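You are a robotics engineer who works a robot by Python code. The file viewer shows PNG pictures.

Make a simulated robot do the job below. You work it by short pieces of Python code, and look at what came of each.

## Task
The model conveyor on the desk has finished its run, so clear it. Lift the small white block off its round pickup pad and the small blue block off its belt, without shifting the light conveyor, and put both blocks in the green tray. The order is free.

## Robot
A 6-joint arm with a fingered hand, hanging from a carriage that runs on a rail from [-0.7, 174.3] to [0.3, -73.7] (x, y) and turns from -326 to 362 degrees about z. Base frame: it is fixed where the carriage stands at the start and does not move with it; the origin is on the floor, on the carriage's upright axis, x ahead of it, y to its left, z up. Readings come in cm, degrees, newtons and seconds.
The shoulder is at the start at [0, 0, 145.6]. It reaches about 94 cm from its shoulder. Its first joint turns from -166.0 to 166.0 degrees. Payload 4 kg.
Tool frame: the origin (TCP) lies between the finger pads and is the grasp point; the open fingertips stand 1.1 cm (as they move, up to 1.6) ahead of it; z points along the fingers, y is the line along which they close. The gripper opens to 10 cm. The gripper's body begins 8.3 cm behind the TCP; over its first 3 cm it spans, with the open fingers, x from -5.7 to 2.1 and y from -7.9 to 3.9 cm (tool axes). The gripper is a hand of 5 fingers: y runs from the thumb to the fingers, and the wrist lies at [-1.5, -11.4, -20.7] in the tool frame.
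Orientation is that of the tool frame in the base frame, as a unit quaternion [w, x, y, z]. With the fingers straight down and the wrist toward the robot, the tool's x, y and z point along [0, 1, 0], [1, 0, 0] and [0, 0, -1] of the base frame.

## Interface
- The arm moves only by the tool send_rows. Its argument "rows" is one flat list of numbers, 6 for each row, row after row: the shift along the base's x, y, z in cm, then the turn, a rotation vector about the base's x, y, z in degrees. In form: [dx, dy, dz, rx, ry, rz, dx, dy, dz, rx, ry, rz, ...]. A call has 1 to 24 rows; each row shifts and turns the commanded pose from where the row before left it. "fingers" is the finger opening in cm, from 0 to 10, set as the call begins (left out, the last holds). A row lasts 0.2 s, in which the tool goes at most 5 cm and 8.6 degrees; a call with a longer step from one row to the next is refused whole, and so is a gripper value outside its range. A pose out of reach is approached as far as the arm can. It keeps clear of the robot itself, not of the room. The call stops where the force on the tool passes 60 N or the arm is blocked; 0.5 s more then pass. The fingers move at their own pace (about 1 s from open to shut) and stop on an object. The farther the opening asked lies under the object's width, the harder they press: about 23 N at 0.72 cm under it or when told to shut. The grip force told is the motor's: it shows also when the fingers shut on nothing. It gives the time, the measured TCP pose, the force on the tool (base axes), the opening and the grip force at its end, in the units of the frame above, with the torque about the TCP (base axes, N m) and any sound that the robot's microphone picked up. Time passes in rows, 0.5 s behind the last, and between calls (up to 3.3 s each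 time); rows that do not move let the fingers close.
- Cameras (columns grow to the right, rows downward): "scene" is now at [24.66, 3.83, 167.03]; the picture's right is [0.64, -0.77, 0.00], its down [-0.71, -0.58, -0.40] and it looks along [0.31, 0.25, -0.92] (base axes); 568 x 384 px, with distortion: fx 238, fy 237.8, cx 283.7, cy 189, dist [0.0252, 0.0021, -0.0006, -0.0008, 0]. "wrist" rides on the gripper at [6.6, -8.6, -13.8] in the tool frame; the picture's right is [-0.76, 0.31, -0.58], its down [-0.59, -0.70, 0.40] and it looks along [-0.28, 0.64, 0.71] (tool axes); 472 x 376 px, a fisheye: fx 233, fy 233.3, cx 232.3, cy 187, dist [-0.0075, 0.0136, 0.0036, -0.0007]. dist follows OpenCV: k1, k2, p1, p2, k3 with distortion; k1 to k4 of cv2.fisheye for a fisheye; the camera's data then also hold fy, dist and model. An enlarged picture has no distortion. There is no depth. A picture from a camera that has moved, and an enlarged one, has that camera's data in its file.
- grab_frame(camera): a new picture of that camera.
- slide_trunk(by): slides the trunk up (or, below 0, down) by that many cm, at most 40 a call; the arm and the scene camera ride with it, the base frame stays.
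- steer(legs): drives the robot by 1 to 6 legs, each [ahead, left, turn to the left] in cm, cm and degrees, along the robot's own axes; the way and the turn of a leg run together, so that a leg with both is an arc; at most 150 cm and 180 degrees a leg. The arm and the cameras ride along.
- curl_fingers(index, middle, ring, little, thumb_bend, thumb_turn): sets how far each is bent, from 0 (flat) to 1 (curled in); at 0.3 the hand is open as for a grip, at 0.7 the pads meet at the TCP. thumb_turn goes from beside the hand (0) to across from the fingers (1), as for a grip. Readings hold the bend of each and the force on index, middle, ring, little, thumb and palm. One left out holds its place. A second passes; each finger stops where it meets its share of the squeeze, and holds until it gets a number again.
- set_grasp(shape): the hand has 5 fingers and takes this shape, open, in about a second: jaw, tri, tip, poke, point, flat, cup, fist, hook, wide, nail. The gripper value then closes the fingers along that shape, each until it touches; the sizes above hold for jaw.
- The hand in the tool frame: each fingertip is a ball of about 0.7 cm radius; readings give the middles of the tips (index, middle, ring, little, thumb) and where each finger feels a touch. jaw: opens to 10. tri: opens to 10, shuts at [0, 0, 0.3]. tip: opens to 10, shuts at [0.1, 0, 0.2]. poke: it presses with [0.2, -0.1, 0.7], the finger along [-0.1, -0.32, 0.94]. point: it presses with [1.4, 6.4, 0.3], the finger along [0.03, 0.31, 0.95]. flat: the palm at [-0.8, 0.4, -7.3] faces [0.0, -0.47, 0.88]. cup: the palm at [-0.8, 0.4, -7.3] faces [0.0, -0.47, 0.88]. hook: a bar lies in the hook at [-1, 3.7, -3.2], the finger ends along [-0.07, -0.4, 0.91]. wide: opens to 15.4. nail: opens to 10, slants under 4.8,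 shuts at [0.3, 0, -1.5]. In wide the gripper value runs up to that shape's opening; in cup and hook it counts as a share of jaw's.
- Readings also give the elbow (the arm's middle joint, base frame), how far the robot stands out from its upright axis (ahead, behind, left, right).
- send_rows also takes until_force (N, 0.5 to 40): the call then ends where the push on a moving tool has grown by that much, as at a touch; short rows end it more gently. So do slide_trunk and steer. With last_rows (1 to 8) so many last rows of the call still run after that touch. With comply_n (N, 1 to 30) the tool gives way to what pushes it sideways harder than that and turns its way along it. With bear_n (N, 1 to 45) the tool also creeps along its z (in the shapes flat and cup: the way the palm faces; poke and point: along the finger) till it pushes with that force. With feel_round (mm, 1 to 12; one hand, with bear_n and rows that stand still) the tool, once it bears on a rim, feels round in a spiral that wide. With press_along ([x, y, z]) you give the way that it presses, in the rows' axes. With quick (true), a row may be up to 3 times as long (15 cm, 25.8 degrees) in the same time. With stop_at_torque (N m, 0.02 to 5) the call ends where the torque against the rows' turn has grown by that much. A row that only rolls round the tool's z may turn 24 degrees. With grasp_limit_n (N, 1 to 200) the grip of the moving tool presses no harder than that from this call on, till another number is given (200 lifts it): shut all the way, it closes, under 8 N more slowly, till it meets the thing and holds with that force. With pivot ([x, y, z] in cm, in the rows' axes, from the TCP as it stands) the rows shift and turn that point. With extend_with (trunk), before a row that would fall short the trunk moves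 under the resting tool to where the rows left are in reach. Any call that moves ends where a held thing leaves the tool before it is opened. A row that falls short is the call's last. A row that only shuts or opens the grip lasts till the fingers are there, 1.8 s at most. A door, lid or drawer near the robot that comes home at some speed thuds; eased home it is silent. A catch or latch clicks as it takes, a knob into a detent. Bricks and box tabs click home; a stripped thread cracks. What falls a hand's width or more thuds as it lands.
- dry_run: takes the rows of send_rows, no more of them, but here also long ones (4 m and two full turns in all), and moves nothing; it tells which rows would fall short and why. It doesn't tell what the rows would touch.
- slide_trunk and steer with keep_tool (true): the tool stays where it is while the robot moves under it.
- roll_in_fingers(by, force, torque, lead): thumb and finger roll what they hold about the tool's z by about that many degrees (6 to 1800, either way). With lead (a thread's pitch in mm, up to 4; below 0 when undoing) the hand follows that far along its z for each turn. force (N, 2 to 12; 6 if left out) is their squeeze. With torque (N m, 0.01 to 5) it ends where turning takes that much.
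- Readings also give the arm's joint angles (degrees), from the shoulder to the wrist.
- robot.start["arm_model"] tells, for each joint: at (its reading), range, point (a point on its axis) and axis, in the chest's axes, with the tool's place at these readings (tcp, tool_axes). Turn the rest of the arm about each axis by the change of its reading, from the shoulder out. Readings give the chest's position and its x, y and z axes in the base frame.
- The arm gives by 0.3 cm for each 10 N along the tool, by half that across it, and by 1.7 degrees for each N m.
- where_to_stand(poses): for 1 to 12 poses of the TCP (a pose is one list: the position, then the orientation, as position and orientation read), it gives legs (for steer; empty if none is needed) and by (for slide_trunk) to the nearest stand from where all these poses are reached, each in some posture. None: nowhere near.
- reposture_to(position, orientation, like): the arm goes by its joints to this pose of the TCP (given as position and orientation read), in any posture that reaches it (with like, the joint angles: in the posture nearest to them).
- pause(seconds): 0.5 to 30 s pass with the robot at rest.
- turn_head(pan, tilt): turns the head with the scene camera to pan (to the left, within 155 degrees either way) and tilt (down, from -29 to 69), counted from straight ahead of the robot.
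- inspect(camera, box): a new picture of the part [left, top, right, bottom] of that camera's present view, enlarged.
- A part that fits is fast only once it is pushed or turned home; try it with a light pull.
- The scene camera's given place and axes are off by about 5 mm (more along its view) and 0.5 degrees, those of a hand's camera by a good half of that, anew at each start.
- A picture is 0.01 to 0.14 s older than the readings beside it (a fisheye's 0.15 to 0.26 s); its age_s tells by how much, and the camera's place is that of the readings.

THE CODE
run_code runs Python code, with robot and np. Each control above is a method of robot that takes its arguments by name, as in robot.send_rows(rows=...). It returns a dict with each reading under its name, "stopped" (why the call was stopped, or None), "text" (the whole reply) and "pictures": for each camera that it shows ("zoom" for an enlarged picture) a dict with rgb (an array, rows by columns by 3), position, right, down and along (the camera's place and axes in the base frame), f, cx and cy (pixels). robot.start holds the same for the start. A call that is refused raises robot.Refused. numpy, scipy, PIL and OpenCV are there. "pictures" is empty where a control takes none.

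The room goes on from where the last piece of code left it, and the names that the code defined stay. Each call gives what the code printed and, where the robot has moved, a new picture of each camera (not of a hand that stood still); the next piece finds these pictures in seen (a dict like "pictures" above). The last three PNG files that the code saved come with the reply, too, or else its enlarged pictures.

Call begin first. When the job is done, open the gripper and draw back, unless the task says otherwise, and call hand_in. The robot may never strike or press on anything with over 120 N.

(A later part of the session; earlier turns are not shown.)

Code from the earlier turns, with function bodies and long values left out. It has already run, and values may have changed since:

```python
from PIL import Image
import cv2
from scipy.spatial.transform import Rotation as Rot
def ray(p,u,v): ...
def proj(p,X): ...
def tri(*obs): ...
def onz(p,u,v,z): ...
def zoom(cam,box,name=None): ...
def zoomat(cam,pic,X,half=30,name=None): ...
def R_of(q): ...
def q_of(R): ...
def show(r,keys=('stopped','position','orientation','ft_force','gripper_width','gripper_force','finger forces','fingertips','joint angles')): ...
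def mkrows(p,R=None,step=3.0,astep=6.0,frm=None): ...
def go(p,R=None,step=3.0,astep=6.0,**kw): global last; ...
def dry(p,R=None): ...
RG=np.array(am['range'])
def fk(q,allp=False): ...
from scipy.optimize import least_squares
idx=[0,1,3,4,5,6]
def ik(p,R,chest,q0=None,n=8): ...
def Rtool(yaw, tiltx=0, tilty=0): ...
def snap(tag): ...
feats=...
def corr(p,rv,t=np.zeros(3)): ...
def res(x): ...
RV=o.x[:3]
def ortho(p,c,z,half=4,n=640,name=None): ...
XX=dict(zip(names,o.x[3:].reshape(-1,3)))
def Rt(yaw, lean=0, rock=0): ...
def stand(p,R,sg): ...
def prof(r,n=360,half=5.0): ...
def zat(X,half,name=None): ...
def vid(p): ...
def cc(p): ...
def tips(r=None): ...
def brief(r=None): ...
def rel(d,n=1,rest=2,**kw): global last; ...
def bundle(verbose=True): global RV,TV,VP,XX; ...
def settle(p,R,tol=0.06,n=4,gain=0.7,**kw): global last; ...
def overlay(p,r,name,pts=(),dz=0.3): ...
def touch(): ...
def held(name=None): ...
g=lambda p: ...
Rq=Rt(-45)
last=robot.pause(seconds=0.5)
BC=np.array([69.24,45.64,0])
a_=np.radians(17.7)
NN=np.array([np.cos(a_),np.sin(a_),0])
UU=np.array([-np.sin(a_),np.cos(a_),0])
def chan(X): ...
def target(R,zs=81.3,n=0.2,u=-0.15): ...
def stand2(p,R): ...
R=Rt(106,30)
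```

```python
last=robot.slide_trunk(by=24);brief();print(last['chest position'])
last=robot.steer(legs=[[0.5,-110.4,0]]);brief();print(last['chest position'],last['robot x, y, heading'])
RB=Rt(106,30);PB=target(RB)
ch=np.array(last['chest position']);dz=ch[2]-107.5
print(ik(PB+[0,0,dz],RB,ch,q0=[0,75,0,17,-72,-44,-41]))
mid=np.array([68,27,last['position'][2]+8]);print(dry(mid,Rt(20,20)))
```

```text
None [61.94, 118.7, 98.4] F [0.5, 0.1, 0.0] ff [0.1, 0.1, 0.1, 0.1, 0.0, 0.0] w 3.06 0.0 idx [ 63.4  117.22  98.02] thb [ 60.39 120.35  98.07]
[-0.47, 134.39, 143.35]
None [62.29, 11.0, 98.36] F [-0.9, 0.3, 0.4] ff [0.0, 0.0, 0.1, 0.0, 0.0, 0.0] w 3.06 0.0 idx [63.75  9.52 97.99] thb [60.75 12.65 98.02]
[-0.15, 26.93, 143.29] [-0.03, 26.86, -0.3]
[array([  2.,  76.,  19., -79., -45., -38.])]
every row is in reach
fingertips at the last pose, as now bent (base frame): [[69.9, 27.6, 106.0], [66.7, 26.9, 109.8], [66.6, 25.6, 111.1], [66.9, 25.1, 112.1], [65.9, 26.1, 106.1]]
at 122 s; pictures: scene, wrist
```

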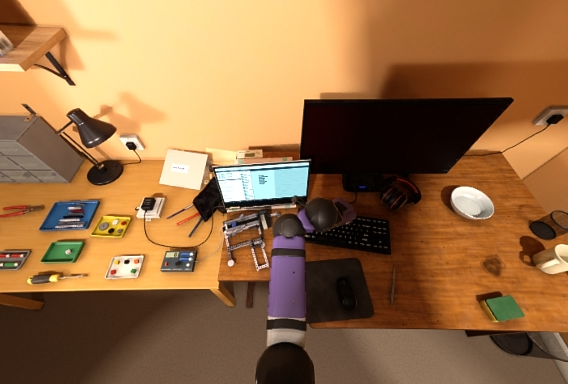

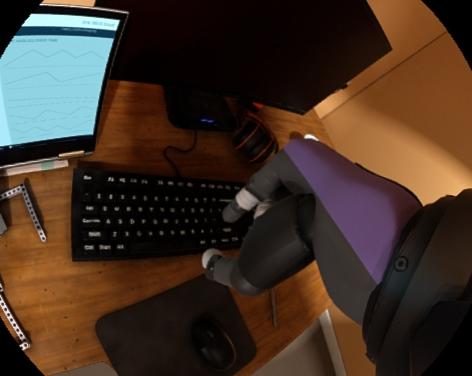

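```python
last=robot.steer(legs=[[0,-3,0]]);print(last['chest position'])
r=go([70,27,108],Rt(20,25),step=2.5,astep=6);brief();print(last['joint angles'])
ch=np.array(last['chest position']);dz=ch[2]-108.5
for p,R in (([69,38,PB[2]+dz-3],Rt(70,30)),(PB+[-0.5,0,dz],RB)):
    t=dry(p,R);print(t)
    if not t.startswith('every'): break
    r=go(p,R,step=2,astep=5);brief();print(last['joint angles'])
```

```text
[-0.05, 23.82, 143.36]
None [69.91, 26.99, 108.09] F [-0.7, 0.1, 0.2] ff [0.0, 0.1, 0.0, 0.0, 0.0, 0.0] w 3.06 0.1 idx [ 71.92  27.55 107.73] thb [ 67.81  26.13 107.78]
[-11.9, 41.5, 0.0, 73.3, 42.0, -68.1, -62.4]
every row is in reach
fingertips at the last pose, as now bent (base frame): [[69.8, 39.9, 113.2], [67.7, 37.2, 116.8], [68.4, 36.4, 118.3], [68.8, 36.3, 119.4], [68.3, 35.9, 113.3]]
None [68.92, 38.03, 113.56] F [0.0, 0.0, 0.2] ff [0.1, 0.0, 0.0, 0.0, 0.0, 0.0] w 3.06 0.0 idx [ 69.8   39.92 113.24] thb [ 68.26  35.87 113.23]
[0.7, 49.4, 0.0, 69.8, -70.1, -61.8, -3.9]
every row is in reach
fingertips at the last pose, as now bent (base frame): [[68.4, 47.5, 116.3], [68.3, 44.1, 120.0], [69.3, 43.8, 121.4], [69.6, 44.0, 122.6], [69.5, 43.4, 116.4]]
None [68.86, 45.54, 116.62] F [0.3, 0.3, 0.2] ff [0.0, 0.1, 0.0, 0.1, 0.0, 0.1] w 3.06 0.1 idx [ 68.47  47.59 116.29] thb [ 69.59  43.4  116.3 ]
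[-0.8, 72.7, 0.0, 24.3, -78.6, -45.6, -34.3]
at 130 s; pictures: scene, wrist
```

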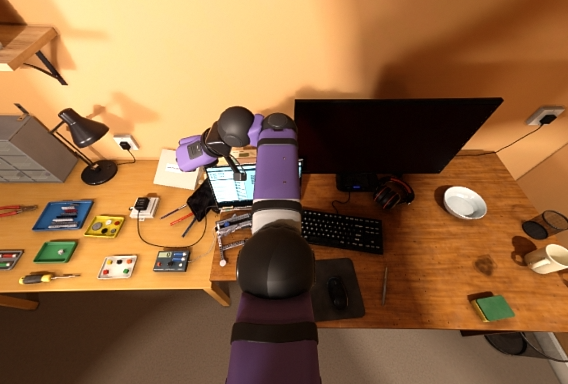

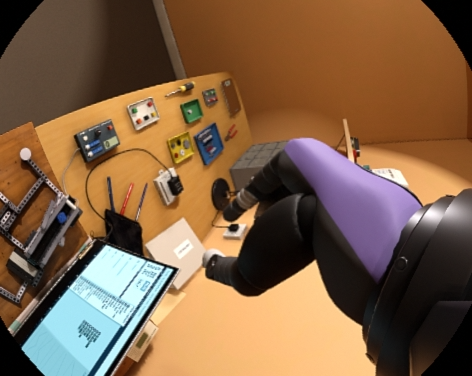

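```python
last=robot.slide_trunk(by=-16);brief()
last=robot.slide_trunk(by=-8.5,until_force=5);last=robot.pause(seconds=0.7);brief();print(last['chest position'],last['joint angles'],last['stands out'])
W11b=zat([68.5,46,81],40,'a.png')
overlay(W11b,last,'b.png',[XX[k] for k in ('blue','red','pfar','pnear','axle')])
```

```text
None [68.79, 45.39, 100.88] F [-0.3, 0.8, -0.6] ff [0.0, 0.1, 0.0, 0.0, 0.0, 0.0] w 3.06 0.1 idx [ 68.41  47.44 100.55] thb [ 69.52  43.25 100.56]
None [68.76, 45.5, 92.11] F [-0.6, 0.2, 0.1] ff [0.1, 0.1, 0.1, 0.1, 0.0, 0.1] w 3.06 0.0 idx [68.38 47.55 91.78] thb [69.49 43.36 91.79]
[-0.11, 23.89, 118.99] [-0.7, 72.5, 0.0, 24.6, -78.6, -45.6, -34.2] [71.0, 9.4, 26.0, 9.4]
at 139 s; pictures: scene, wrist, a.png, b.png
```

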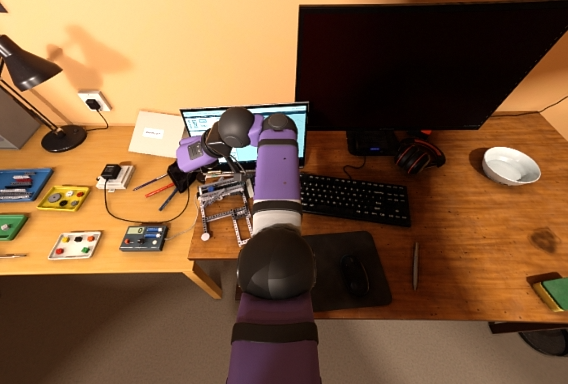

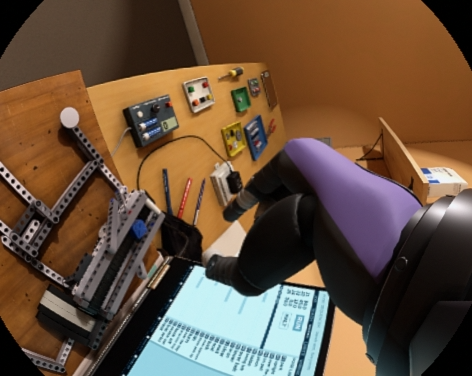

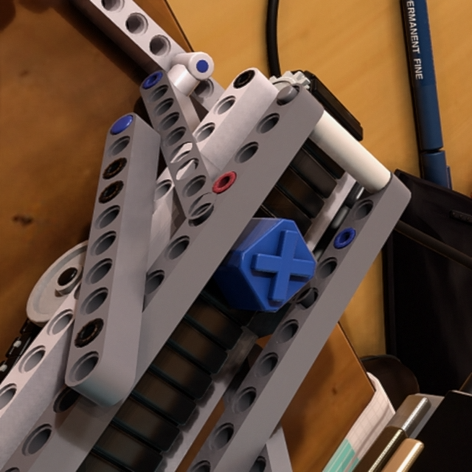

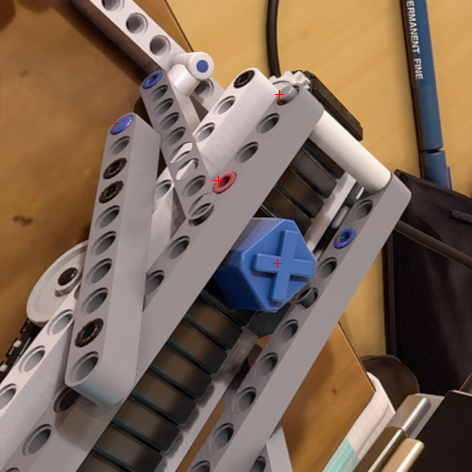

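```python
for k,uv in dict(blue=(282,267),red=(225,182),pfar=(345,238),pnear=(122,124),axle=(284,94)).items(): feats[k]+=[(W11b,*uv)]
r=go(PB+[0,0,10.3],RB,fingers=2.5);rel([0,0,0],rest=4);brief();print(last['joint angles'],last['fingertips'])
last=robot.slide_trunk(by=-7,until_force=4);last=robot.pause(seconds=0.7);brief();print(last['joint angles'])
print([chan(t) for t in tips()])
W12b=zat([68.5,46,81.8],45,'a.png')
overlay(W12b,last,'b.png',[XX[k] for k in ('blue','red','pfar','pnear','axle')])
print({k:proj(cc(W12b),XX[k]).round() for k in ('blue','red','pfar','pnear','axle')})
```

```text
None [69.29, 45.46, 92.17] F [-0.7, -0.2, 0.8] ff [0.1, 0.1, 0.0, 0.1, 0.1, 0.0] w 2.18 0.2 idx [68.91 47.45 91.84] thb [70.09 43.6  91.94]
[-0.8, 74.2, 0.0, 20.3, -76.1, -45.0, -37.6] [[0.01, 2.02, 0.38], [-0.89, -1.16, -3.33], [-2.27, -1.82, -4.16], [-3.33, -1.56, -4.92], [-0.11, -2.01, 0.33]]
None [69.25, 45.41, 85.26] F [-0.2, 0.0, -0.6] ff [0.0, 0.0, 0.0, 0.1, 0.0, 0.0] w 2.2 0.1 idx [68.87 47.4  84.93] thb [70.05 43.55 85.03]
[-0.8, 74.1, 0.0, 20.4, -76.0, -45.0, -37.7]
[array([ 0.18,  1.79, 84.93]), array([ 0.14, -2.24, 85.03])]
{'blue': array([235., 278.]), 'red': array([170., 174.]), 'pfar': array([288., 247.]), 'pnear': array([ 21., 107.]), 'axle': array([226.,  70.])}
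at 147 s; pictures: scene, wrist, a.png, b.png
```

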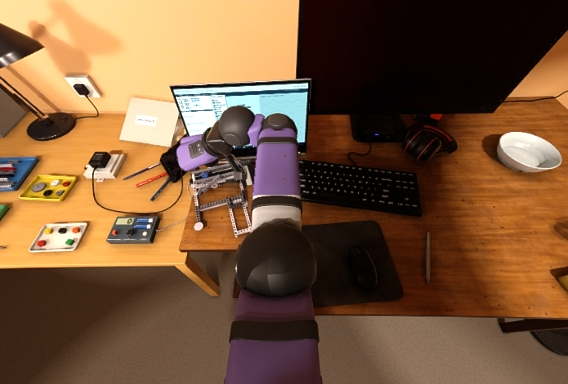

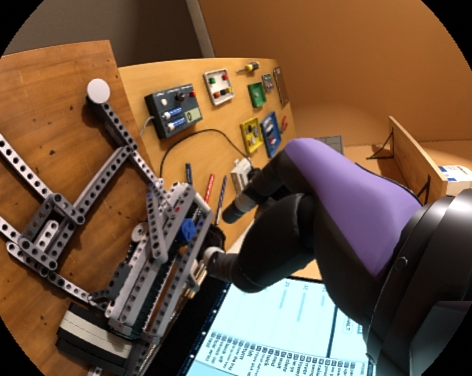

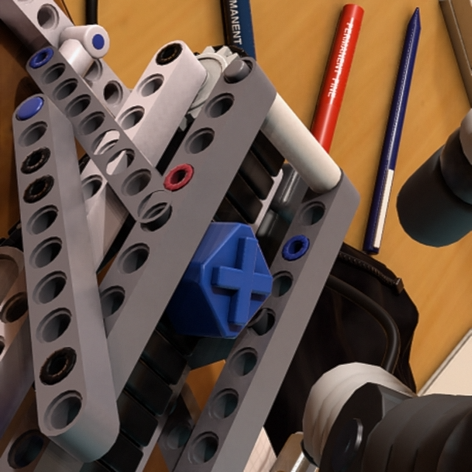

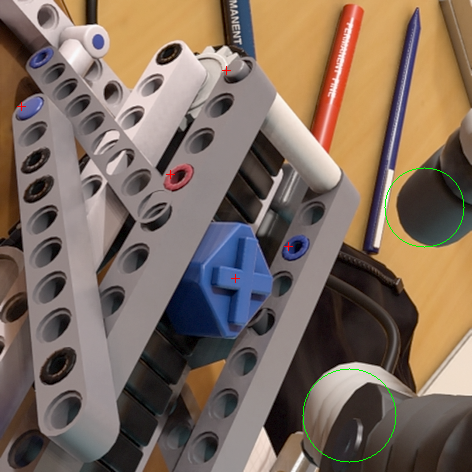

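```python
for k,uv in dict(blue=(245,281),red=(179,177),pfar=(296,248),pnear=(30,107),axle=(234,69)).items(): feats[k]+=[(W12b,*uv)]
W12a=zat([56,46.5,76],36,'a.png')
print({k:proj(cc(W12a),XX[k]).round() for k in ('pin1','pin3','knot','knot2','knot3')})
W12c=zoom('wrist',[180,195,260,275],'b.png')
sc=robot.grab_frame(camera='scene')['pictures']['scene']
S12=zoomat('scene',sc,[69,45,83],26,'c.png')
```

```text
{'pin1': array([314., 340.]), 'pin3': array([370., 408.]), 'knot': array([344., 204.]), 'knot2': array([ 14., 517.]), 'knot3': array([109., 321.])}
at 147 s; pictures: a.png, b.png, c.png
```

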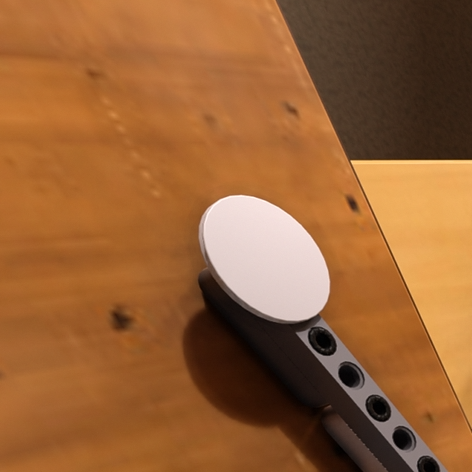

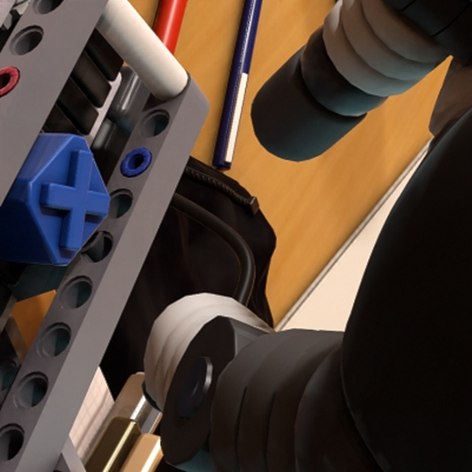

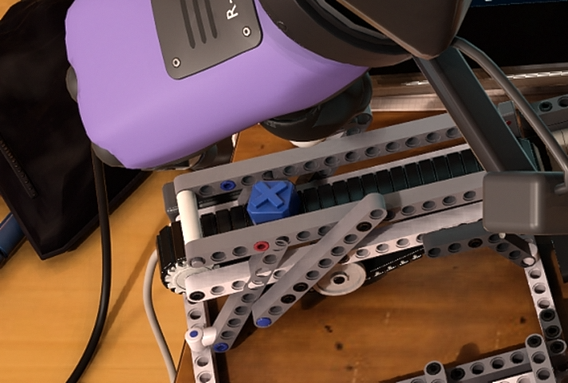

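```python
for k,uv in dict(pin1=(322,340),pin3=(377,408),knot=(352,203),knot3=(120,319)).items(): feats[k]+=[(W12a,*uv)]
XX0=dict(XX);RV0,TV0=RV.copy(),TV.copy()
def pnp(obs,sr=0.15):
    def f(x):
        o=[]
        for k,p,u,v in obs: o+=list((proj(corr(p,RV0+x[:3],TV0+x[3:]),XX0[k])-[u,v])/1.5)
        return np.r_[o,x[:3]/sr,x[3:]/0.4]
    o=least_squares(f,np.zeros(6));p=obs[0][1];M=np.array([p['right'],p['down'],p['along']]).T
    # how far the TCP region truly is from where the readings put it
    tcp=np.array(p['pose'][0]);q0=corr(p,RV0,TV0);q1=corr(p,RV0+o.x[:3],TV0+o.x[3:])
    c=np.array([(tcp-q0['position'])@q0[k] for k in('right','down','along')])
    t1=q1['position']+c[0]*q1['right']+c[1]*q1['down']+c[2]*q1['along']
    d=t1-tcp
    print('pnp',o.x.round(2),'rms',np.sqrt(np.mean(o.fun[:-6]**2)).round(2)*1.5,'true-read (n,u,z)',np.array([d@NN,d@UU,d[2]]).round(2))
    return d,q1
d12,_=pnp([(k,p,u,v) for k in feats for p,u,v in feats[k] if p is W12a or p is W12b])
d11,_=pnp([(k,p,u,v) for k in feats for p,u,v in feats[k] if p is W11b])
# index tip against the camera: the sphere's centre is at about (296,117) in W12c
p=corr(W12c,RV0,TV0);R=R_of(last['orientation'])
for px in [(296,115)]:
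    o_,d_=ray(p,*px);ot=R.inv().apply(o_-last['position']);dt=R.inv().apply(d_)
    print([ (ot+dt*(z-ot[2])/dt[2]).round(2) for z in (0.4,0.55,0.7)],last['fingertips'][0])
overlay(W12c,last,'a.png')
bundle()
```

```text
pnp [ 0.03 -0.02 -0.14 -0.16 -0.02  0.02] rms 0.9750000000000001 true-read (n,u,z) [-0.06 -0.01 -0.15]
pnp [-0.02 -0.03 -0.02 -0.13 -0.03  0.06] rms 1.1099999999999999 true-read (n,u,z) [-0.03  0.01 -0.15]
[array([-0.08,  1.99,  0.4 ]), array([-0.14,  2.1 ,  0.55]), array([-0.21,  2.21,  0.7 ])] [0.01, 2.02, 0.38]
mount [-0.02  0.29 -0.1 ] [ 0.16 -0.23 -0.23] [0.11 0.12 0.15 0.07 0.06 0.07]
[ 32.8  58.6 121.2] [ 0.04  0.09  0.01  0.02 -0.01  0.02]
[ 41.4  52.5 108.7] [-0.   -0.12 -0.03 -0.04  0.01 -0.07]
[ 43.1  55.  108.4] [-0.08  0.01 -0.03  0.    0.04  0.03]
[ 51.3  60.7 105.9] [-0.06  0.01 -0.01  0.    0.03  0.01]
[56.6 52.  90. ] [-0.04 -0.02 -0.05 -0.01  0.06 -0.04]
[57.8 56.8 95.6] [ 0.09  0.04  0.09  0.05 -0.13 -0.04]
[ 59.   33.7 100.8] [ 0.   -0.03  0.   -0.02 -0.   -0.  ]
[59.4 33.8 93.9] [-0.01 -0.05 -0.03 -0.06  0.01  0.03]
[ 59.5  44.5 104.6] [ 0.04 -0.03  0.05 -0.01 -0.03 -0.01]
[ 60.1  56.5 104.7] [-0.05  0.04 -0.04  0.01  0.04  0.02]
[ 63.2  47.6 102.5] [ 0.08  0.08  0.02  0.05 -0.05  0.04]
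blue [69.28 45.68 81.7 ] [0.04 0.04 0.06] [0.8 2.5 2.3 1.6 0.2 1.3 2.1 1.6 1.5 1.6]
red [67.16 45.71 81.24] [0.03 0.03 0.06] [0.3 0.9 1.6 0.7 0.9 0.8 1.9 0.3 0.8 0.9]
pfar [69.94 47.46 81.45] [0.04 0.04 0.06] [0.7 1.4 1.7 0.6 0.4 0.5 1.2 1.5 0.9 0.8 0.4]
pnear [66.09 46.39 77.69] [0.03 0.03 0.06] [1.3 0.4 0.2 0.5 1.8 0.4 0.9 0.7 0.5 0. ]
axle [66.39 47.97 81.2 ] [0.03 0.03 0.06] [0.6 2.  0.5 0.9 1.1 1.1 1.  1.3]
white [55.67 46.1  77.93] [0.04 0.04 0.08] [1.3 0.8 0.5 2.3 0.2 0.3 0.1]
knot [54.33 50.01 74.98] [0.04 0.05 0.06] [0.3 1.1 0.9 0.9 0.8 0.3]
knot2 [58.88 40.74 74.96] [0.05 0.06 0.06] [0.5 0.8 1.3 0.8 0.7]
pin1 [57.24 46.47 76.54] [0.04 0.04 0.07] [0.6 0.6 0.1 0.4 1.4 0.8 0.5]
pin3 [58.76 46.98 76.5 ] [0.04 0.04 0.07] [0.6 0.2 0.8 0.3 0.5 0.4]
knot3 [56.08 43.88 74.98] [0.04 0.05 0.06] [4.2 1.2 1.3 1.6 1.5 0.7]
at 147 s; pictures: a.png
```

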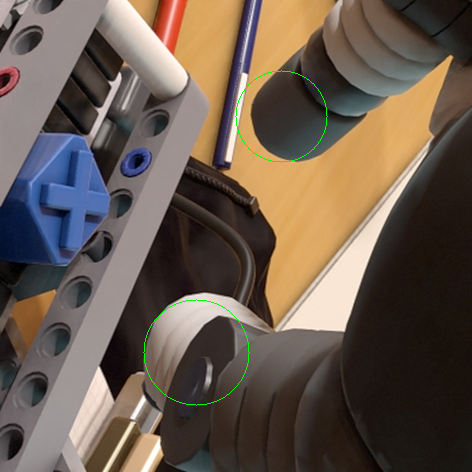

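```python
def look(name):
    p=zoom('wrist',[185,190,265,270],name);p['pose']=(last['position'],last['orientation'],last['fingertips'])
    print({k:proj(corr(p,RV0,TV0+[-0.15,-0.02,0.03]),XX0[k]).round() for k in ('blue','red','pfar','axle')});return p
last=robot.slide_trunk(by=-1.9,until_force=2.5);last=robot.pause(seconds=0.6);brief();touch();print([chan(t) for t in tips()])
L1=look('a.png')
```

```text
None [69.28, 45.43, 83.33] F [-1.0, -0.9, -0.8] ff [0.0, 0.1, 0.0, 0.0, 0.0, 0.0] w 2.2 0.0 idx [68.9  47.42 83.  ] thb [70.08 43.57 83.1 ]
[]
[array([ 0.22,  1.8 , 83.  ]), array([ 0.17, -2.23, 83.1 ])]
{'blue': array([163., 230.]), 'red': array([ 88., 104.]), 'pfar': array([215., 192.]), 'axle': array([145., -22.])}
at 149 s; pictures: scene, wrist, a.png
```

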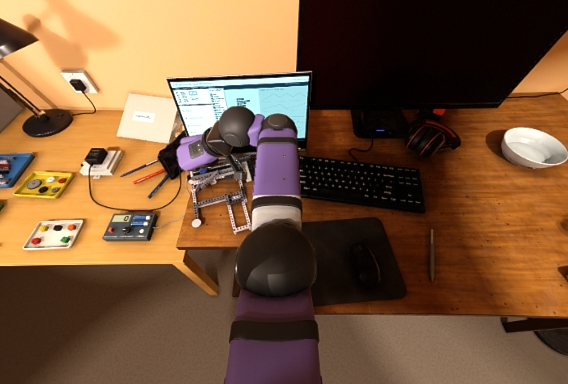

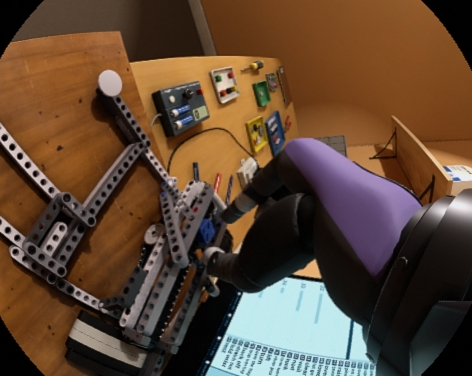

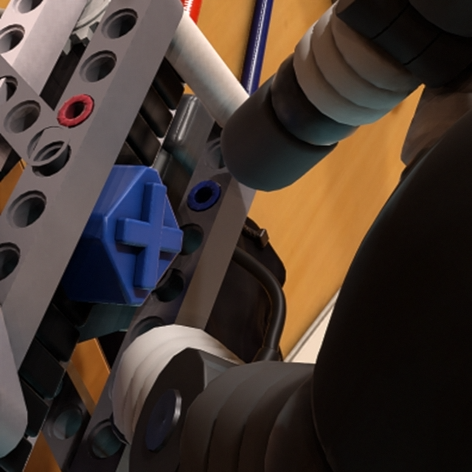

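```python
for st in (-0.45,-0.35):
    last=robot.slide_trunk(by=st,until_force=2);last=robot.pause(seconds=0.5);brief();touch();print([chan(t) for t in tips()],last['chest position'],last['mean force'] if 'mean force' in last else '')
    if max(last['finger forces'])>0.35: break
L2=look('a.png')
```

```text
None [69.18, 45.47, 82.77] F [-0.2, 0.1, -0.3] ff [0.0, 0.1, 0.0, 0.1, 0.0, 0.0] w 2.2 0.0 idx [68.8  47.46 82.44] thb [69.98 43.61 82.54]
[]
[array([ 0.13,  1.87, 82.44]), array([ 0.09, -2.16, 82.54])] [-0.08, 23.83, 109.58] [-0.11, 0.09, -0.16]
None [69.27, 45.51, 82.45] F [-0.5, 0.4, 0.9] ff [0.0, 0.0, 0.0, 0.1, 0.0, 0.0] w 2.2 0.1 idx [68.89 47.5  82.11] thb [70.07 43.65 82.22]
[]
[array([ 0.23,  1.88, 82.11]), array([ 0.19, -2.15, 82.22])] [-0.05, 23.88, 109.3] [-0.19, 0.26, -0.17]
{'blue': array([219., 235.]), 'red': array([145., 106.]), 'pfar': array([267., 196.]), 'axle': array([199., -22.])}
at 152 s; pictures: scene, wrist, a.png
```

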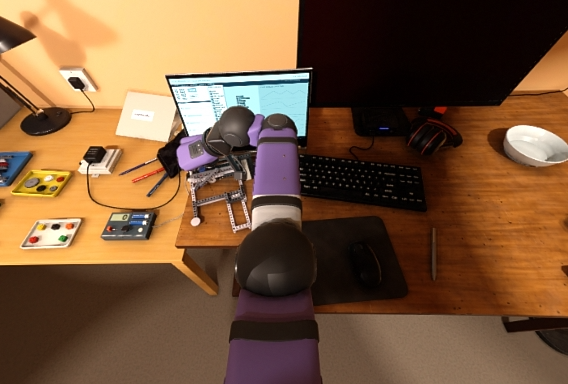

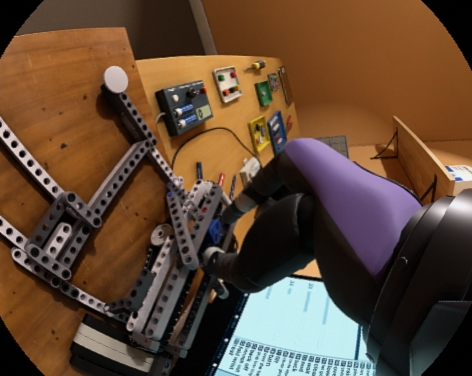

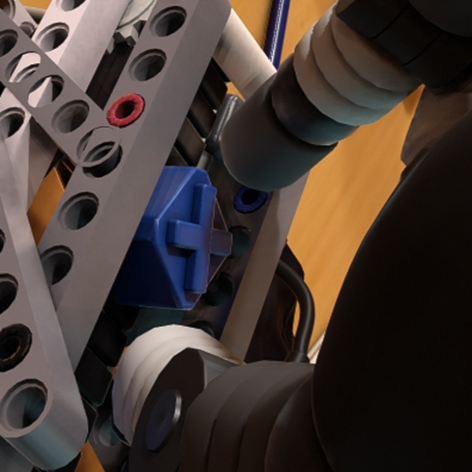

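```python
def wide(name):
    wp=robot.grab_frame(camera='wrist')['pictures']['wrist'];u,v=proj(wp,[56,46.5,76])
    p=zoom('wrist',[u-36,v-36,u+36,v+36],name);p['pose']=(last['position'],last['orientation'],last['fingertips'])
    print({k:proj(corr(p,RV0,TV0),XX0[k]).round() for k in ('pin1','pin3','knot','knot2','knot3')});return p
L2w=wide('a.png')
L2b=zat([66.5,46.5,79.8],40,'b.png');print({k:proj(corr(L2b,RV0,TV0),XX0[k]).round() for k in ('blue','red','pfar','pnear','axle')})
sc=robot.grab_frame(camera='scene')['pictures']['scene']
S13=zoomat('scene',sc,[69,45,82],26,'c.png')
```

```text
{'pin1': array([314., 357.]), 'pin3': array([374., 438.]), 'knot': array([337., 203.]), 'knot2': array([-21., 560.]), 'knot3': array([ 85., 329.])}
{'blue': array([372., 447.]), 'red': array([297., 316.]), 'pfar': array([422., 407.]), 'pnear': array([ 95., 232.]), 'axle': array([353., 187.])}
at 152 s; pictures: a.png, b.png, c.png
```

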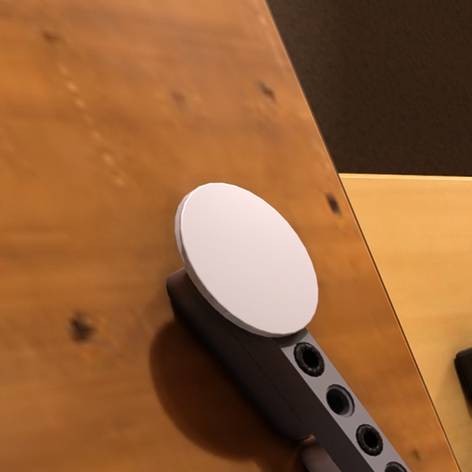

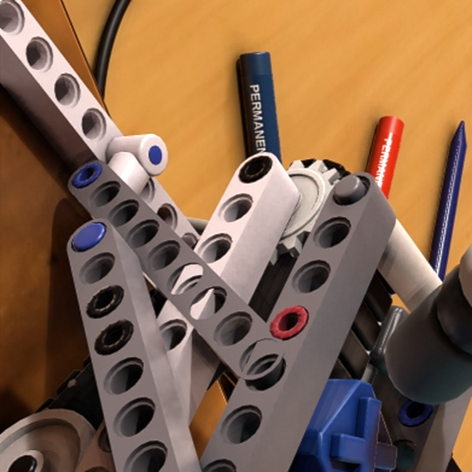

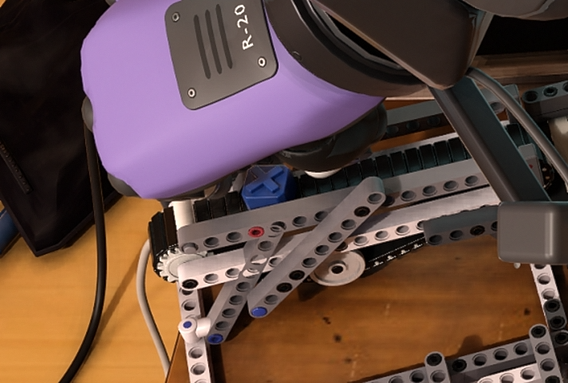

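```python
obs=[('pin1',L2w,309,359),('pin3',L2w,369,439),('knot',L2w,333,203),('knot3',L2w,81,327),('red',L2b,290,322),('pfar',L2b,417,412),('pnear',L2b,87,236),('axle',L2b,346,189),('blue',L2,203,238)]
d,q1=pnp(obs)
R=R_of(last['orientation'])
print('index sphere',chan(np.array(last['position'])+d+R.apply([-0.1,2.05,0.5])),'thumb sphere',chan(np.array(last['position'])+d+R.apply([-0.11,-1.86,0.58])))
R=R_of(W12b['pose'][1])
print('before: index sphere',chan(np.array(W12b['pose'][0])+d12+R.apply([-0.1,2.05,0.5])),'thumb sphere',chan(np.array(W12b['pose'][0])+d12+R.apply([-0.11,-1.86,0.58])))
```

```text
pnp [ 0.09  0.04 -0.13  0.07 -0.03  0.05] rms 1.215 true-read (n,u,z) [0.03 0.1  0.05]
index sphere [ 0.43  2.01 82.11] thumb sphere [ 0.35 -1.9  82.05]
before: index sphere [ 0.29  1.81 84.73] thumb sphere [ 0.21 -2.1  84.67]
at 152 s; pictures: none, as the robot has not moved
```

```python
wp=robot.grab_frame(camera='wrist')['pictures']['wrist']
def boxat(X,h): u,v=proj(wp,X);return [round(u-h),round(v-h),round(u+h),round(v+h)]
BOX={'w':boxat([56,46.5,76],36),'b':boxat([66.5,46.5,79.8],40)}
REF={k:zoom('wrist',b) for k,b in BOX.items()}
refpts=[]
for k,p,u,v in obs:
    if k in('blue','pfar'): continue
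    key='w' if p is L2w else 'b';q=REF[key]
    refpts.append((k,key,(u-p['cx'])/p['f']*q['f']+q['cx'],(v-p['cy'])/p['f']*q['f']+q['cy']))
def gray(p): return cv2.cvtColor(np.ascontiguousarray(p['rgb']),cv2.COLOR_RGB2GRAY).astype('f4')
def track():
    new={k:zoom('wrist',b) for k,b in BOX.items()};ob=[]
    for p in new.values(): p['pose']=(last['position'],last['orientation'],last['fingertips'])
    for k,key,u,v in refpts:
        ui,vi=int(round(u)),int(round(v));h=20;T=gray(REF[key])[vi-h:vi+h+1,ui-h:ui+h+1]
        g_=gray(new[key]);x0,y0=max(0,ui-90),max(0,vi-50)
        m=cv2.matchTemplate(g_[y0:vi+51,x0:ui+91],T,cv2.TM_CCOEFF_NORMED);_,s_,_,(a,b)=cv2.minMaxLoc(m)
        if s_>0.75: ob.append((k,new[key],x0+a+h+u-ui,y0+b+h+v-vi))
    d,_=pnp(ob);R=R_of(last['orientation']);P=np.array(last['position'])+d
    ti=chan(P+R.apply([-0.1,2.05,0.5]));tt=chan(P+R.apply([-0.11,-1.86,0.58]))
    print(len(ob),'index',ti,'thumb',tt);return ti,tt
track()
rel(-0.15*NN-0.2*UU,rest=4);last=robot.pause(seconds=0.5);brief();print(last['joint angles']);ti,tt=track()
L3=look('a.png')
```

```text
pnp [ 0.07  0.06 -0.18  0.07 -0.04  0.03] rms 1.215 true-read (n,u,z) [0.03 0.09 0.08]
7 index [ 0.42  2.   82.14] thumb [ 0.34 -1.91 82.08]
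None [69.12, 45.26, 82.36] F [0.0, 0.2, -0.1] ff [0.0, 0.1, 0.0, 0.0, 0.0, 0.0] w 2.2 0.1 idx [68.75 47.25 82.02] thb [69.91 43.4  82.13]
[-0.5, 73.7, 0.0, 21.2, -76.7, -45.1, -37.1]
pnp [ 0.06  0.05 -0.19 -0.13  0.05  0.11] rms 1.0050000000000001 true-read (n,u,z) [ 0.06  0.01 -0.14]
7 index [ 0.24  1.72 81.84] thumb [ 0.15 -2.19 81.77]
{'blue': array([213., 234.]), 'red': array([140., 107.]), 'pfar': array([261., 195.]), 'axle': array([194., -19.])}
at 153 s; pictures: scene, wrist, a.png
```

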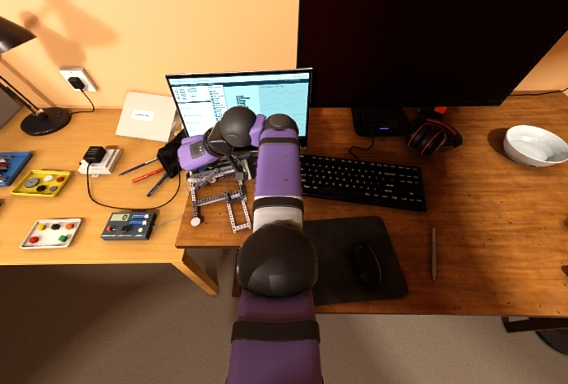

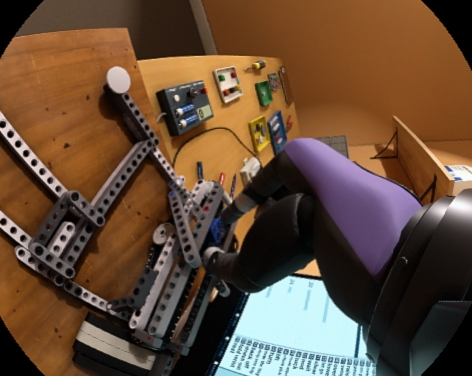

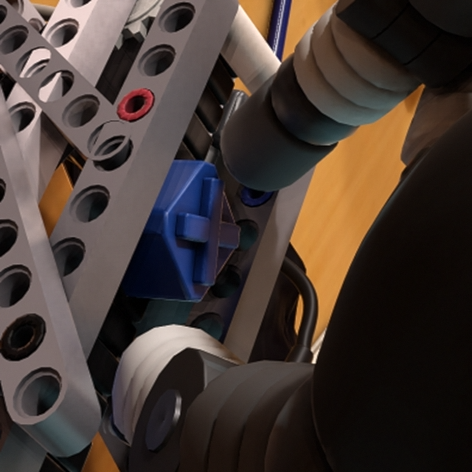

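```python
for i in range(6):
    rel([0,0,-0.15],rest=3);last=robot.pause(seconds=0.5);brief();touch();ti,tt=track()
    if max(last['finger forces'])>0.35 or tt[2]<81.15: break
    if not(0.0<ti[0]<0.45 and 0.0<tt[0]<0.42 and 1.5<ti[1]<2.0): print('off centre');break
L4=look('a.png')
```

```text
None [69.17, 45.23, 82.3] F [-0.2, 0.3, 0.0] ff [0.1, 0.0, 0.0, 0.0, 0.1, 0.0] w 2.2 0.0 idx [68.8  47.22 81.96] thb [69.96 43.37 82.07]
[]
pnp [ 0.1   0.07 -0.24 -0.08 -0.06 -0.04] rms 1.1099999999999999 true-read (n,u,z) [-0.1   0.03 -0.02]
7 index [ 0.12  1.7  81.9 ] thumb [ 3.000e-02 -2.210e+00  8.183e+01]
None [69.15, 45.15, 82.08] F [0.0, 0.5, -0.2] ff [0.1, 0.0, 0.1, 0.0, 0.0, 0.1] w 2.2 0.0 idx [68.78 47.14 81.74] thb [69.94 43.29 81.85]
[]
pnp [ 0.03  0.07 -0.21 -0.08  0.04  0.09] rms 1.305 true-read (n,u,z) [ 0.06  0.03 -0.09]
7 index [ 0.24  1.62 81.6 ] thumb [ 0.15 -2.29 81.54]
None [69.09, 45.25, 81.97] F [-0.3, -1.2, 0.1] ff [0.0, 0.1, 0.1, 0.0, 0.0, 0.0] w 2.2 0.0 idx [68.72 47.24 81.63] thb [69.88 43.39 81.74]
[]
pnp [-0.    0.07 -0.2  -0.11  0.06 -0.  ] rms 1.35 true-read (n,u,z) [ 0.01 -0.07 -0.07]
7 index [ 0.16  1.64 81.52] thumb [ 7.000e-02 -2.270e+00  8.146e+01]
None [69.13, 45.27, 81.94] F [-0.3, 0.0, -0.4] ff [0.0, 0.0, 0.1, 0.0, 0.1, 0.1] w 2.2 0.0 idx [68.76 47.26 81.6 ] thb [69.92 43.41 81.71]
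[]
pnp [ 0.05  0.08 -0.28 -0.04 -0.14  0.  ] rms 1.215 true-read (n,u,z) [-0.1   0.11 -0.  ]
7 index [ 0.09  1.83 81.55] thumb [ 0.   -2.08 81.49]
off centre
{'blue': array([253., 221.]), 'red': array([180.,  92.]), 'pfar': array([298., 183.]), 'axle': array([231., -36.])}
at 159 s; pictures: scene, wrist, a.png
```

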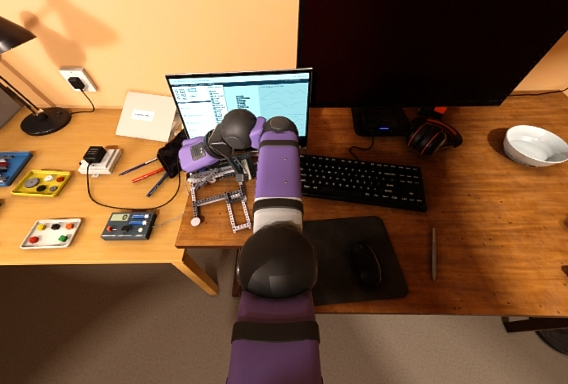

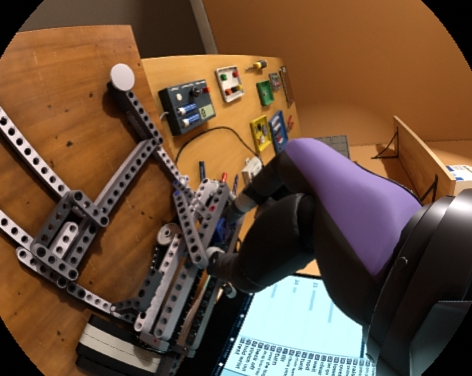

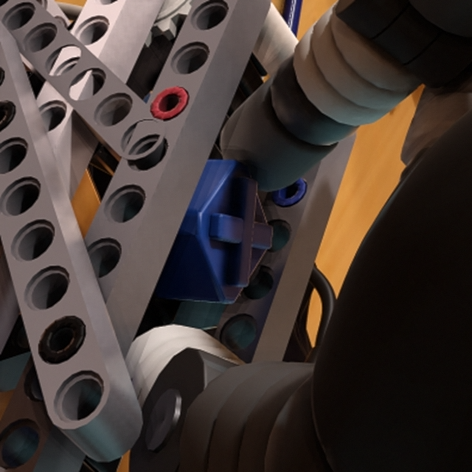

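```python
for i in range(6):
    cn=np.clip(0.2-(ti[0]+tt[0])/2,-0.15,0.15)*0.8;cu=np.clip(1.76-ti[1],-0.15,0.15)*0.7
    rel(cn*NN+cu*UU+[0,0,-0.12],rest=3);last=robot.pause(seconds=0.5);brief();touch();ti,tt=track()
    if max(last['finger forces'])>0.35 or tt[2]<81.08: break
L4=look('a.png')
```

```text
None [69.23, 45.3, 81.85] F [-0.7, 0.5, 0.9] ff [0.0, 0.1, 0.0, 0.0, 1.4, 0.0] w 2.35 0.0 idx [68.86 47.29 81.51] thb [69.96 43.4  81.55]
['touch: [-, -, -, -, [0.35, -2.26, 1.13]]']
pnp [ 0.03  0.11 -0.21  0.02 -0.09  0.06] rms 1.44 true-read (n,u,z) [-0.01  0.13  0.03]
7 index [ 0.29  1.84 81.5 ] thumb [ 0.2  -2.07 81.44]
{'blue': array([265., 217.]), 'red': array([192.,  87.]), 'pfar': array([309., 179.]), 'axle': array([243., -41.])}
at 160 s; pictures: scene, wrist, a.png
```

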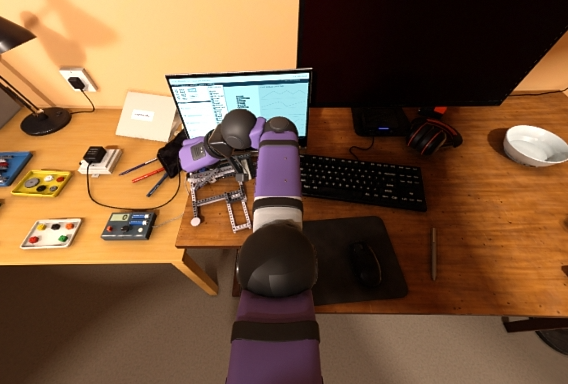

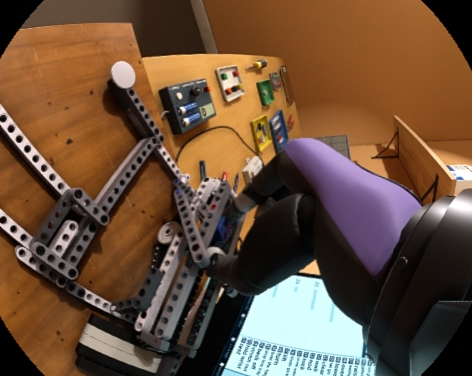

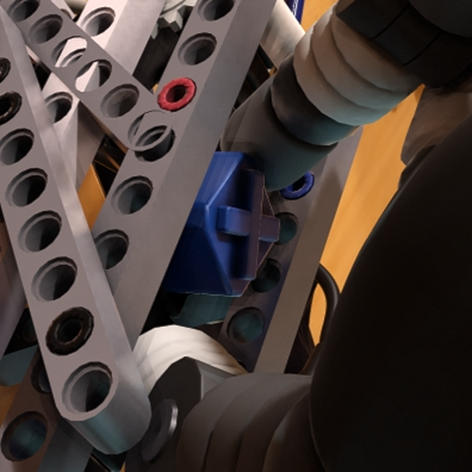

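```python
print(last['fingertips'])
rel([0,0,0],rest=8,fingers=0,grasp_limit_n=5);brief();touch()
last=robot.pause(seconds=1);brief();touch();print(last['fingertips'],last.get('mean force'))
ti,tt=track()
L5=look('a.png')
sc=robot.grab_frame(camera='scene')['pictures']['scene']
S14=zoomat('scene',sc,[69,45,82],26,'c.png')
```

```text
[[0.01, 2.02, 0.38], [-0.89, -1.16, -3.33], [-2.27, -1.82, -4.16], [-3.33, -1.56, -4.92], [-0.01, -2.03, 0.35]]
None [69.22, 45.31, 81.81] F [-0.2, -0.1, -0.5] ff [2.3, 0.0, 0.1, 0.0, 2.8, 0.0] w 1.34 3.5 idx [68.8  46.68 81.58] thb [69.67 44.03 81.61]
['touch: [[0.06, 0.92, 0.33], -, -, -, [-0.02, -0.81, 0.45]]']
None [69.22, 45.31, 81.81] F [0.1, 0.2, 0.2] ff [2.4, 0.1, 0.1, 0.0, 2.7, 0.1] w 1.34 3.4 idx [68.8  46.68 81.58] thb [69.67 44.03 81.61]
['touch: [[0.13, 0.84, 0.31], -, -, -, [-0.01, -0.81, 0.38]]']
[[0.15, 1.43, 0.18], [-0.76, -1.44, -3.99], [-2.34, -1.97, -4.8], [-3.15, -1.71, -5.58], [0.03, -1.35, 0.22]] [-0.03, 0.07, 0.43]
pnp [ 0.02  0.11 -0.21  0.05 -0.09  0.03] rms 1.41 true-read (n,u,z) [-0.01  0.11  0.08]
7 index [ 0.28  1.84 81.5 ] thumb [ 0.19 -2.07 81.44]
{'blue': array([267., 218.]), 'red': array([195.,  88.]), 'pfar': array([311., 180.]), 'axle': array([245., -40.])}
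at 164 s; pictures: scene, wrist, a.png, c.png
```

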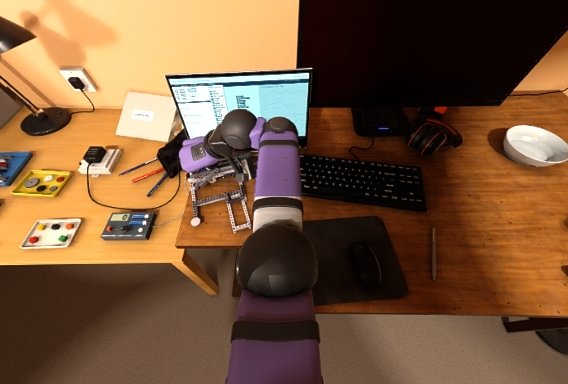

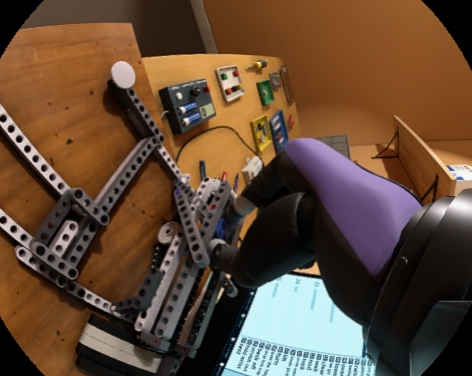

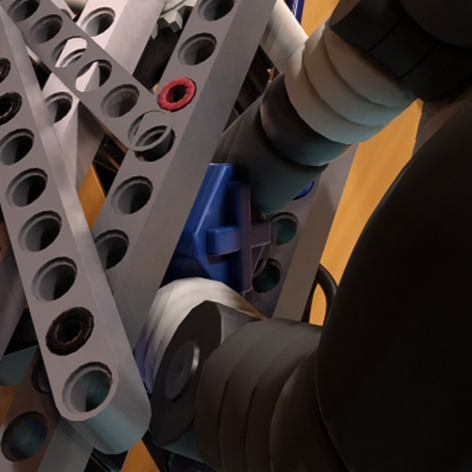

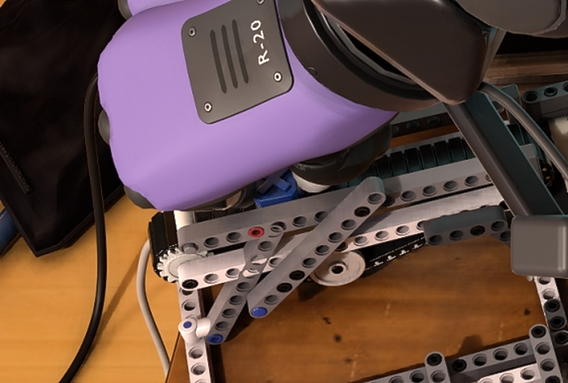

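```python
rel([0,0,0.5],n=4,rest=2);last=robot.pause(seconds=0.5);brief();touch();print(last['fingertips'],last.get('mean force'))
ti,tt=track()
L6=look('a.png')
```

```text
None [69.39, 45.12, 82.26] F [-0.1, -0.3, -0.7] ff [2.2, 0.0, 0.0, 0.1, 2.2, 0.1] w 1.34 2.8 idx [68.97 46.49 82.03] thb [69.84 43.84 82.06]
['touch: [[0.08, 0.88, 0.36], -, -, -, [-0.07, -0.68, 0.31]]']
[[0.15, 1.43, 0.18], [-0.76, -1.44, -3.99], [-2.34, -1.97, -4.8], [-3.15, -1.71, -5.58], [0.03, -1.35, 0.22]] [-0.02, -0.09, 0.07]
pnp [ 0.01  0.08 -0.26 -0.14  0.02  0.1 ] rms 1.23 true-read (n,u,z) [ 0.04  0.02 -0.13]
7 index [ 0.43  1.51 81.74] thumb [ 0.35 -2.4  81.68]
{'blue': array([224., 220.]), 'red': array([151.,  91.]), 'pfar': array([272., 182.]), 'axle': array([204., -36.])}
at 166 s; pictures: scene, wrist, a.png
```

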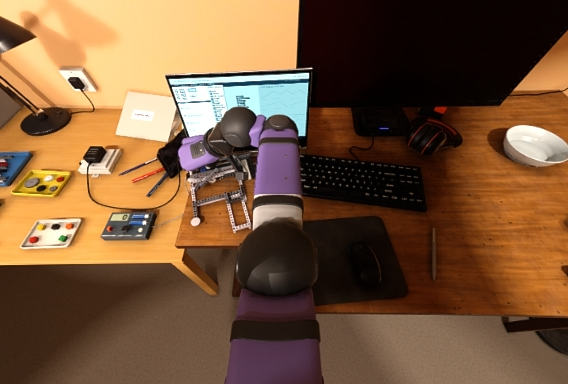

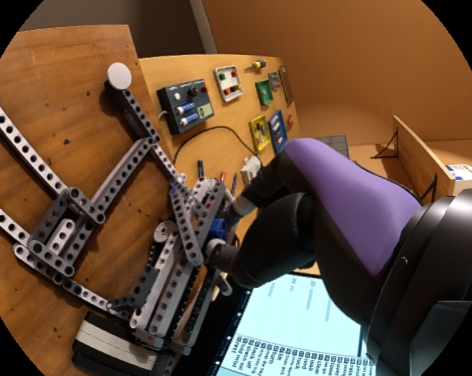

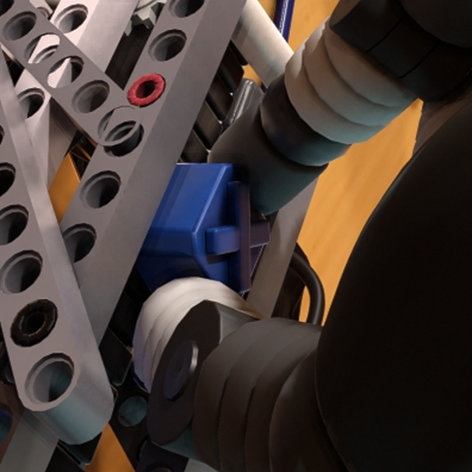

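```python
rel(-0.1*NN,rest=6,fingers=0,grasp_limit_n=6.5);last=robot.pause(seconds=1);brief();touch();print(last['fingertips'],last.get('mean force'))
H1=look('a.png')
if last['gripper_width']>1.1:
    last=robot.slide_trunk(by=2.0,until_force=3);last=robot.pause(seconds=0.5);brief();touch()
    H2=look('b.png')
```

```text
None [69.27, 45.07, 82.18] F [0.8, -0.5, 0.2] ff [2.4, 0.1, 0.1, 0.1, 2.3, 0.1] w 1.34 2.3 idx [68.85 46.44 81.95] thb [69.72 43.79 81.98]
['touch: [[0.12, 0.97, 0.26], -, -, -, [0.06, -0.67, 0.29]]']
[[0.15, 1.43, 0.18], [-0.76, -1.44, -3.99], [-2.34, -1.97, -4.8], [-3.15, -1.71, -5.58], [0.03, -1.35, 0.22]] [0.21, -0.02, -0.28]
{'blue': array([236., 223.]), 'red': array([163.,  96.]), 'pfar': array([282., 186.]), 'axle': array([215., -30.])}
None [69.12, 45.13, 84.29] F [0.8, 0.7, -0.3] ff [2.3, 0.1, 0.1, 0.0, 2.3, 0.0] w 1.28 2.8 idx [68.7  46.5  84.06] thb [69.66 43.96 84.08]
['touch: [[0.09, 0.85, 0.34], -, -, -, [-0.1, -0.65, 0.3]]']
{'blue': array([113., 222.]), 'red': array([ 40., 100.]), 'pfar': array([168., 186.]), 'axle': array([ 99., -20.])}
at 170 s; pictures: scene, wrist, a.png, b.png
```

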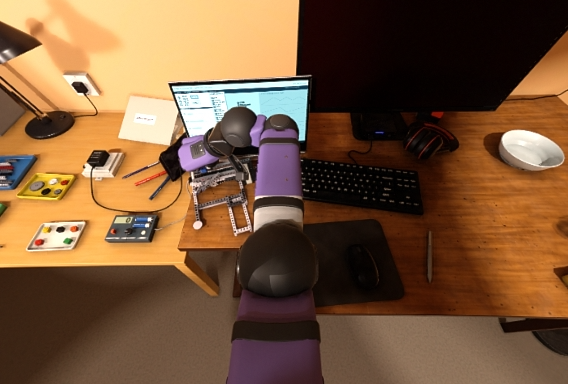

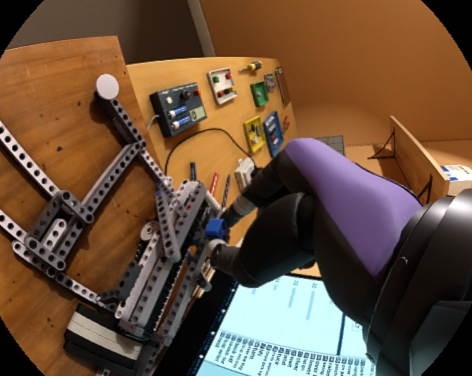

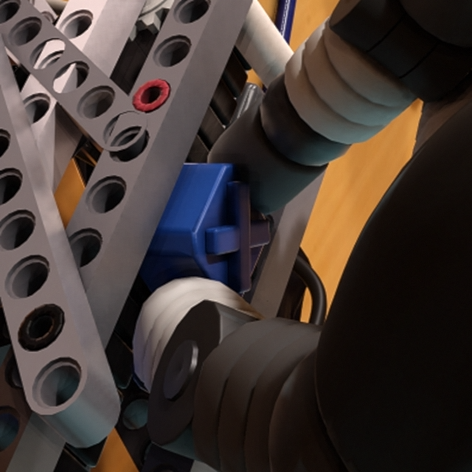

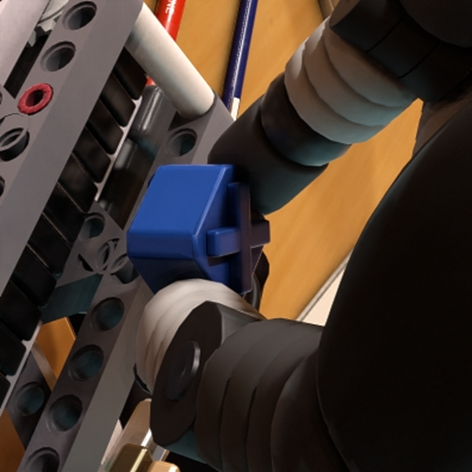

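```python
last=robot.slide_trunk(by=7);last=robot.pause(seconds=0.5);brief();touch()
H3=zoom('wrist',[185,190,265,270])
Image.fromarray(np.hstack([H2['rgb'],H3['rgb']])).save('a.png')
ch=np.array(last['chest position']);print(ch,last['joint angles'])
PT2=np.array([64.4,123.0,65.2])
for yaw in (106,90,75):
    for cy in (98,103,108):
        print(yaw,cy,[(cz,[list(map(int,x)) for x in ik(PT2,Rt(yaw,30),np.array([-.5,cy,cz]),q0=[0,60,0,30,-60,-45,-40])]) for cz in (95,102,109)])
```

```text
None [69.31, 45.04, 91.24] F [0.5, 0.3, -0.6] ff [2.2, 0.0, 0.0, 0.1, 2.3, 0.0] w 1.28 2.5 idx [68.89 46.41 91.01] thb [69.85 43.87 91.03]
['touch: [[0.13, 0.92, 0.3], -, -, -, [-0.12, -0.73, 0.32]]']
[-9.0000e-02  2.3860e+01  1.1799e+02] [-0.5, 74.2, 0.0, 20.1, -76.2, -44.9, -37.9]
106 98 [(95, []), (102, [[-4, 56, 41, -75, -46, -34]]), (109, [[-4, 54, 32, -64, -42, -50]])]
106 103 [(95, []), (102, [[1, 56, 42, -81, -45, -33]]), (109, [[1, 53, 33, -69, -42, -49]])]
106 108 [(95, []), (102, []), (109, [[6, 54, 31, -73, -42, -51]])]
90 98 [(95, [[-6, 53, 64, -80, -56, -6]]), (102, [[-6, 46, 62, -67, -53, -21]]), (109, [[-7, 42, 56, -55, -48, -35]])]
90 103 [(95, []), (102, [[-1, 46, 63, -74, -52, -18]]), (109, [[-2, 41, 57, -62, -48, -34]])]
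90 108 [(95, []), (102, [[4, 46, 63, -80, -50, -18]]), (109, [[4, 41, 57, -68, -47, -33]])]
75 98 [(95, [[-10, 47, 75, -68, -66, -1]]), (102, [[-11, 39, 74, -51, -62, -19]]), (109, [[-12, 35, 68, -37, -54, -33]])]
75 103 [(95, [[-4, 47, 77, -78, -63, 5]]), (102, [[-5, 39, 76, -61, -60, -14]]), (109, [[-6, 34, 70, -46, -54, -30]])]
75 108 [(95, []), (102, [[1, 39, 76, -69, -58, -11]]), (109, [[0, 33, 71, -54, -54, -28]])]
at 172 s; pictures: scene, wrist, a.png
```

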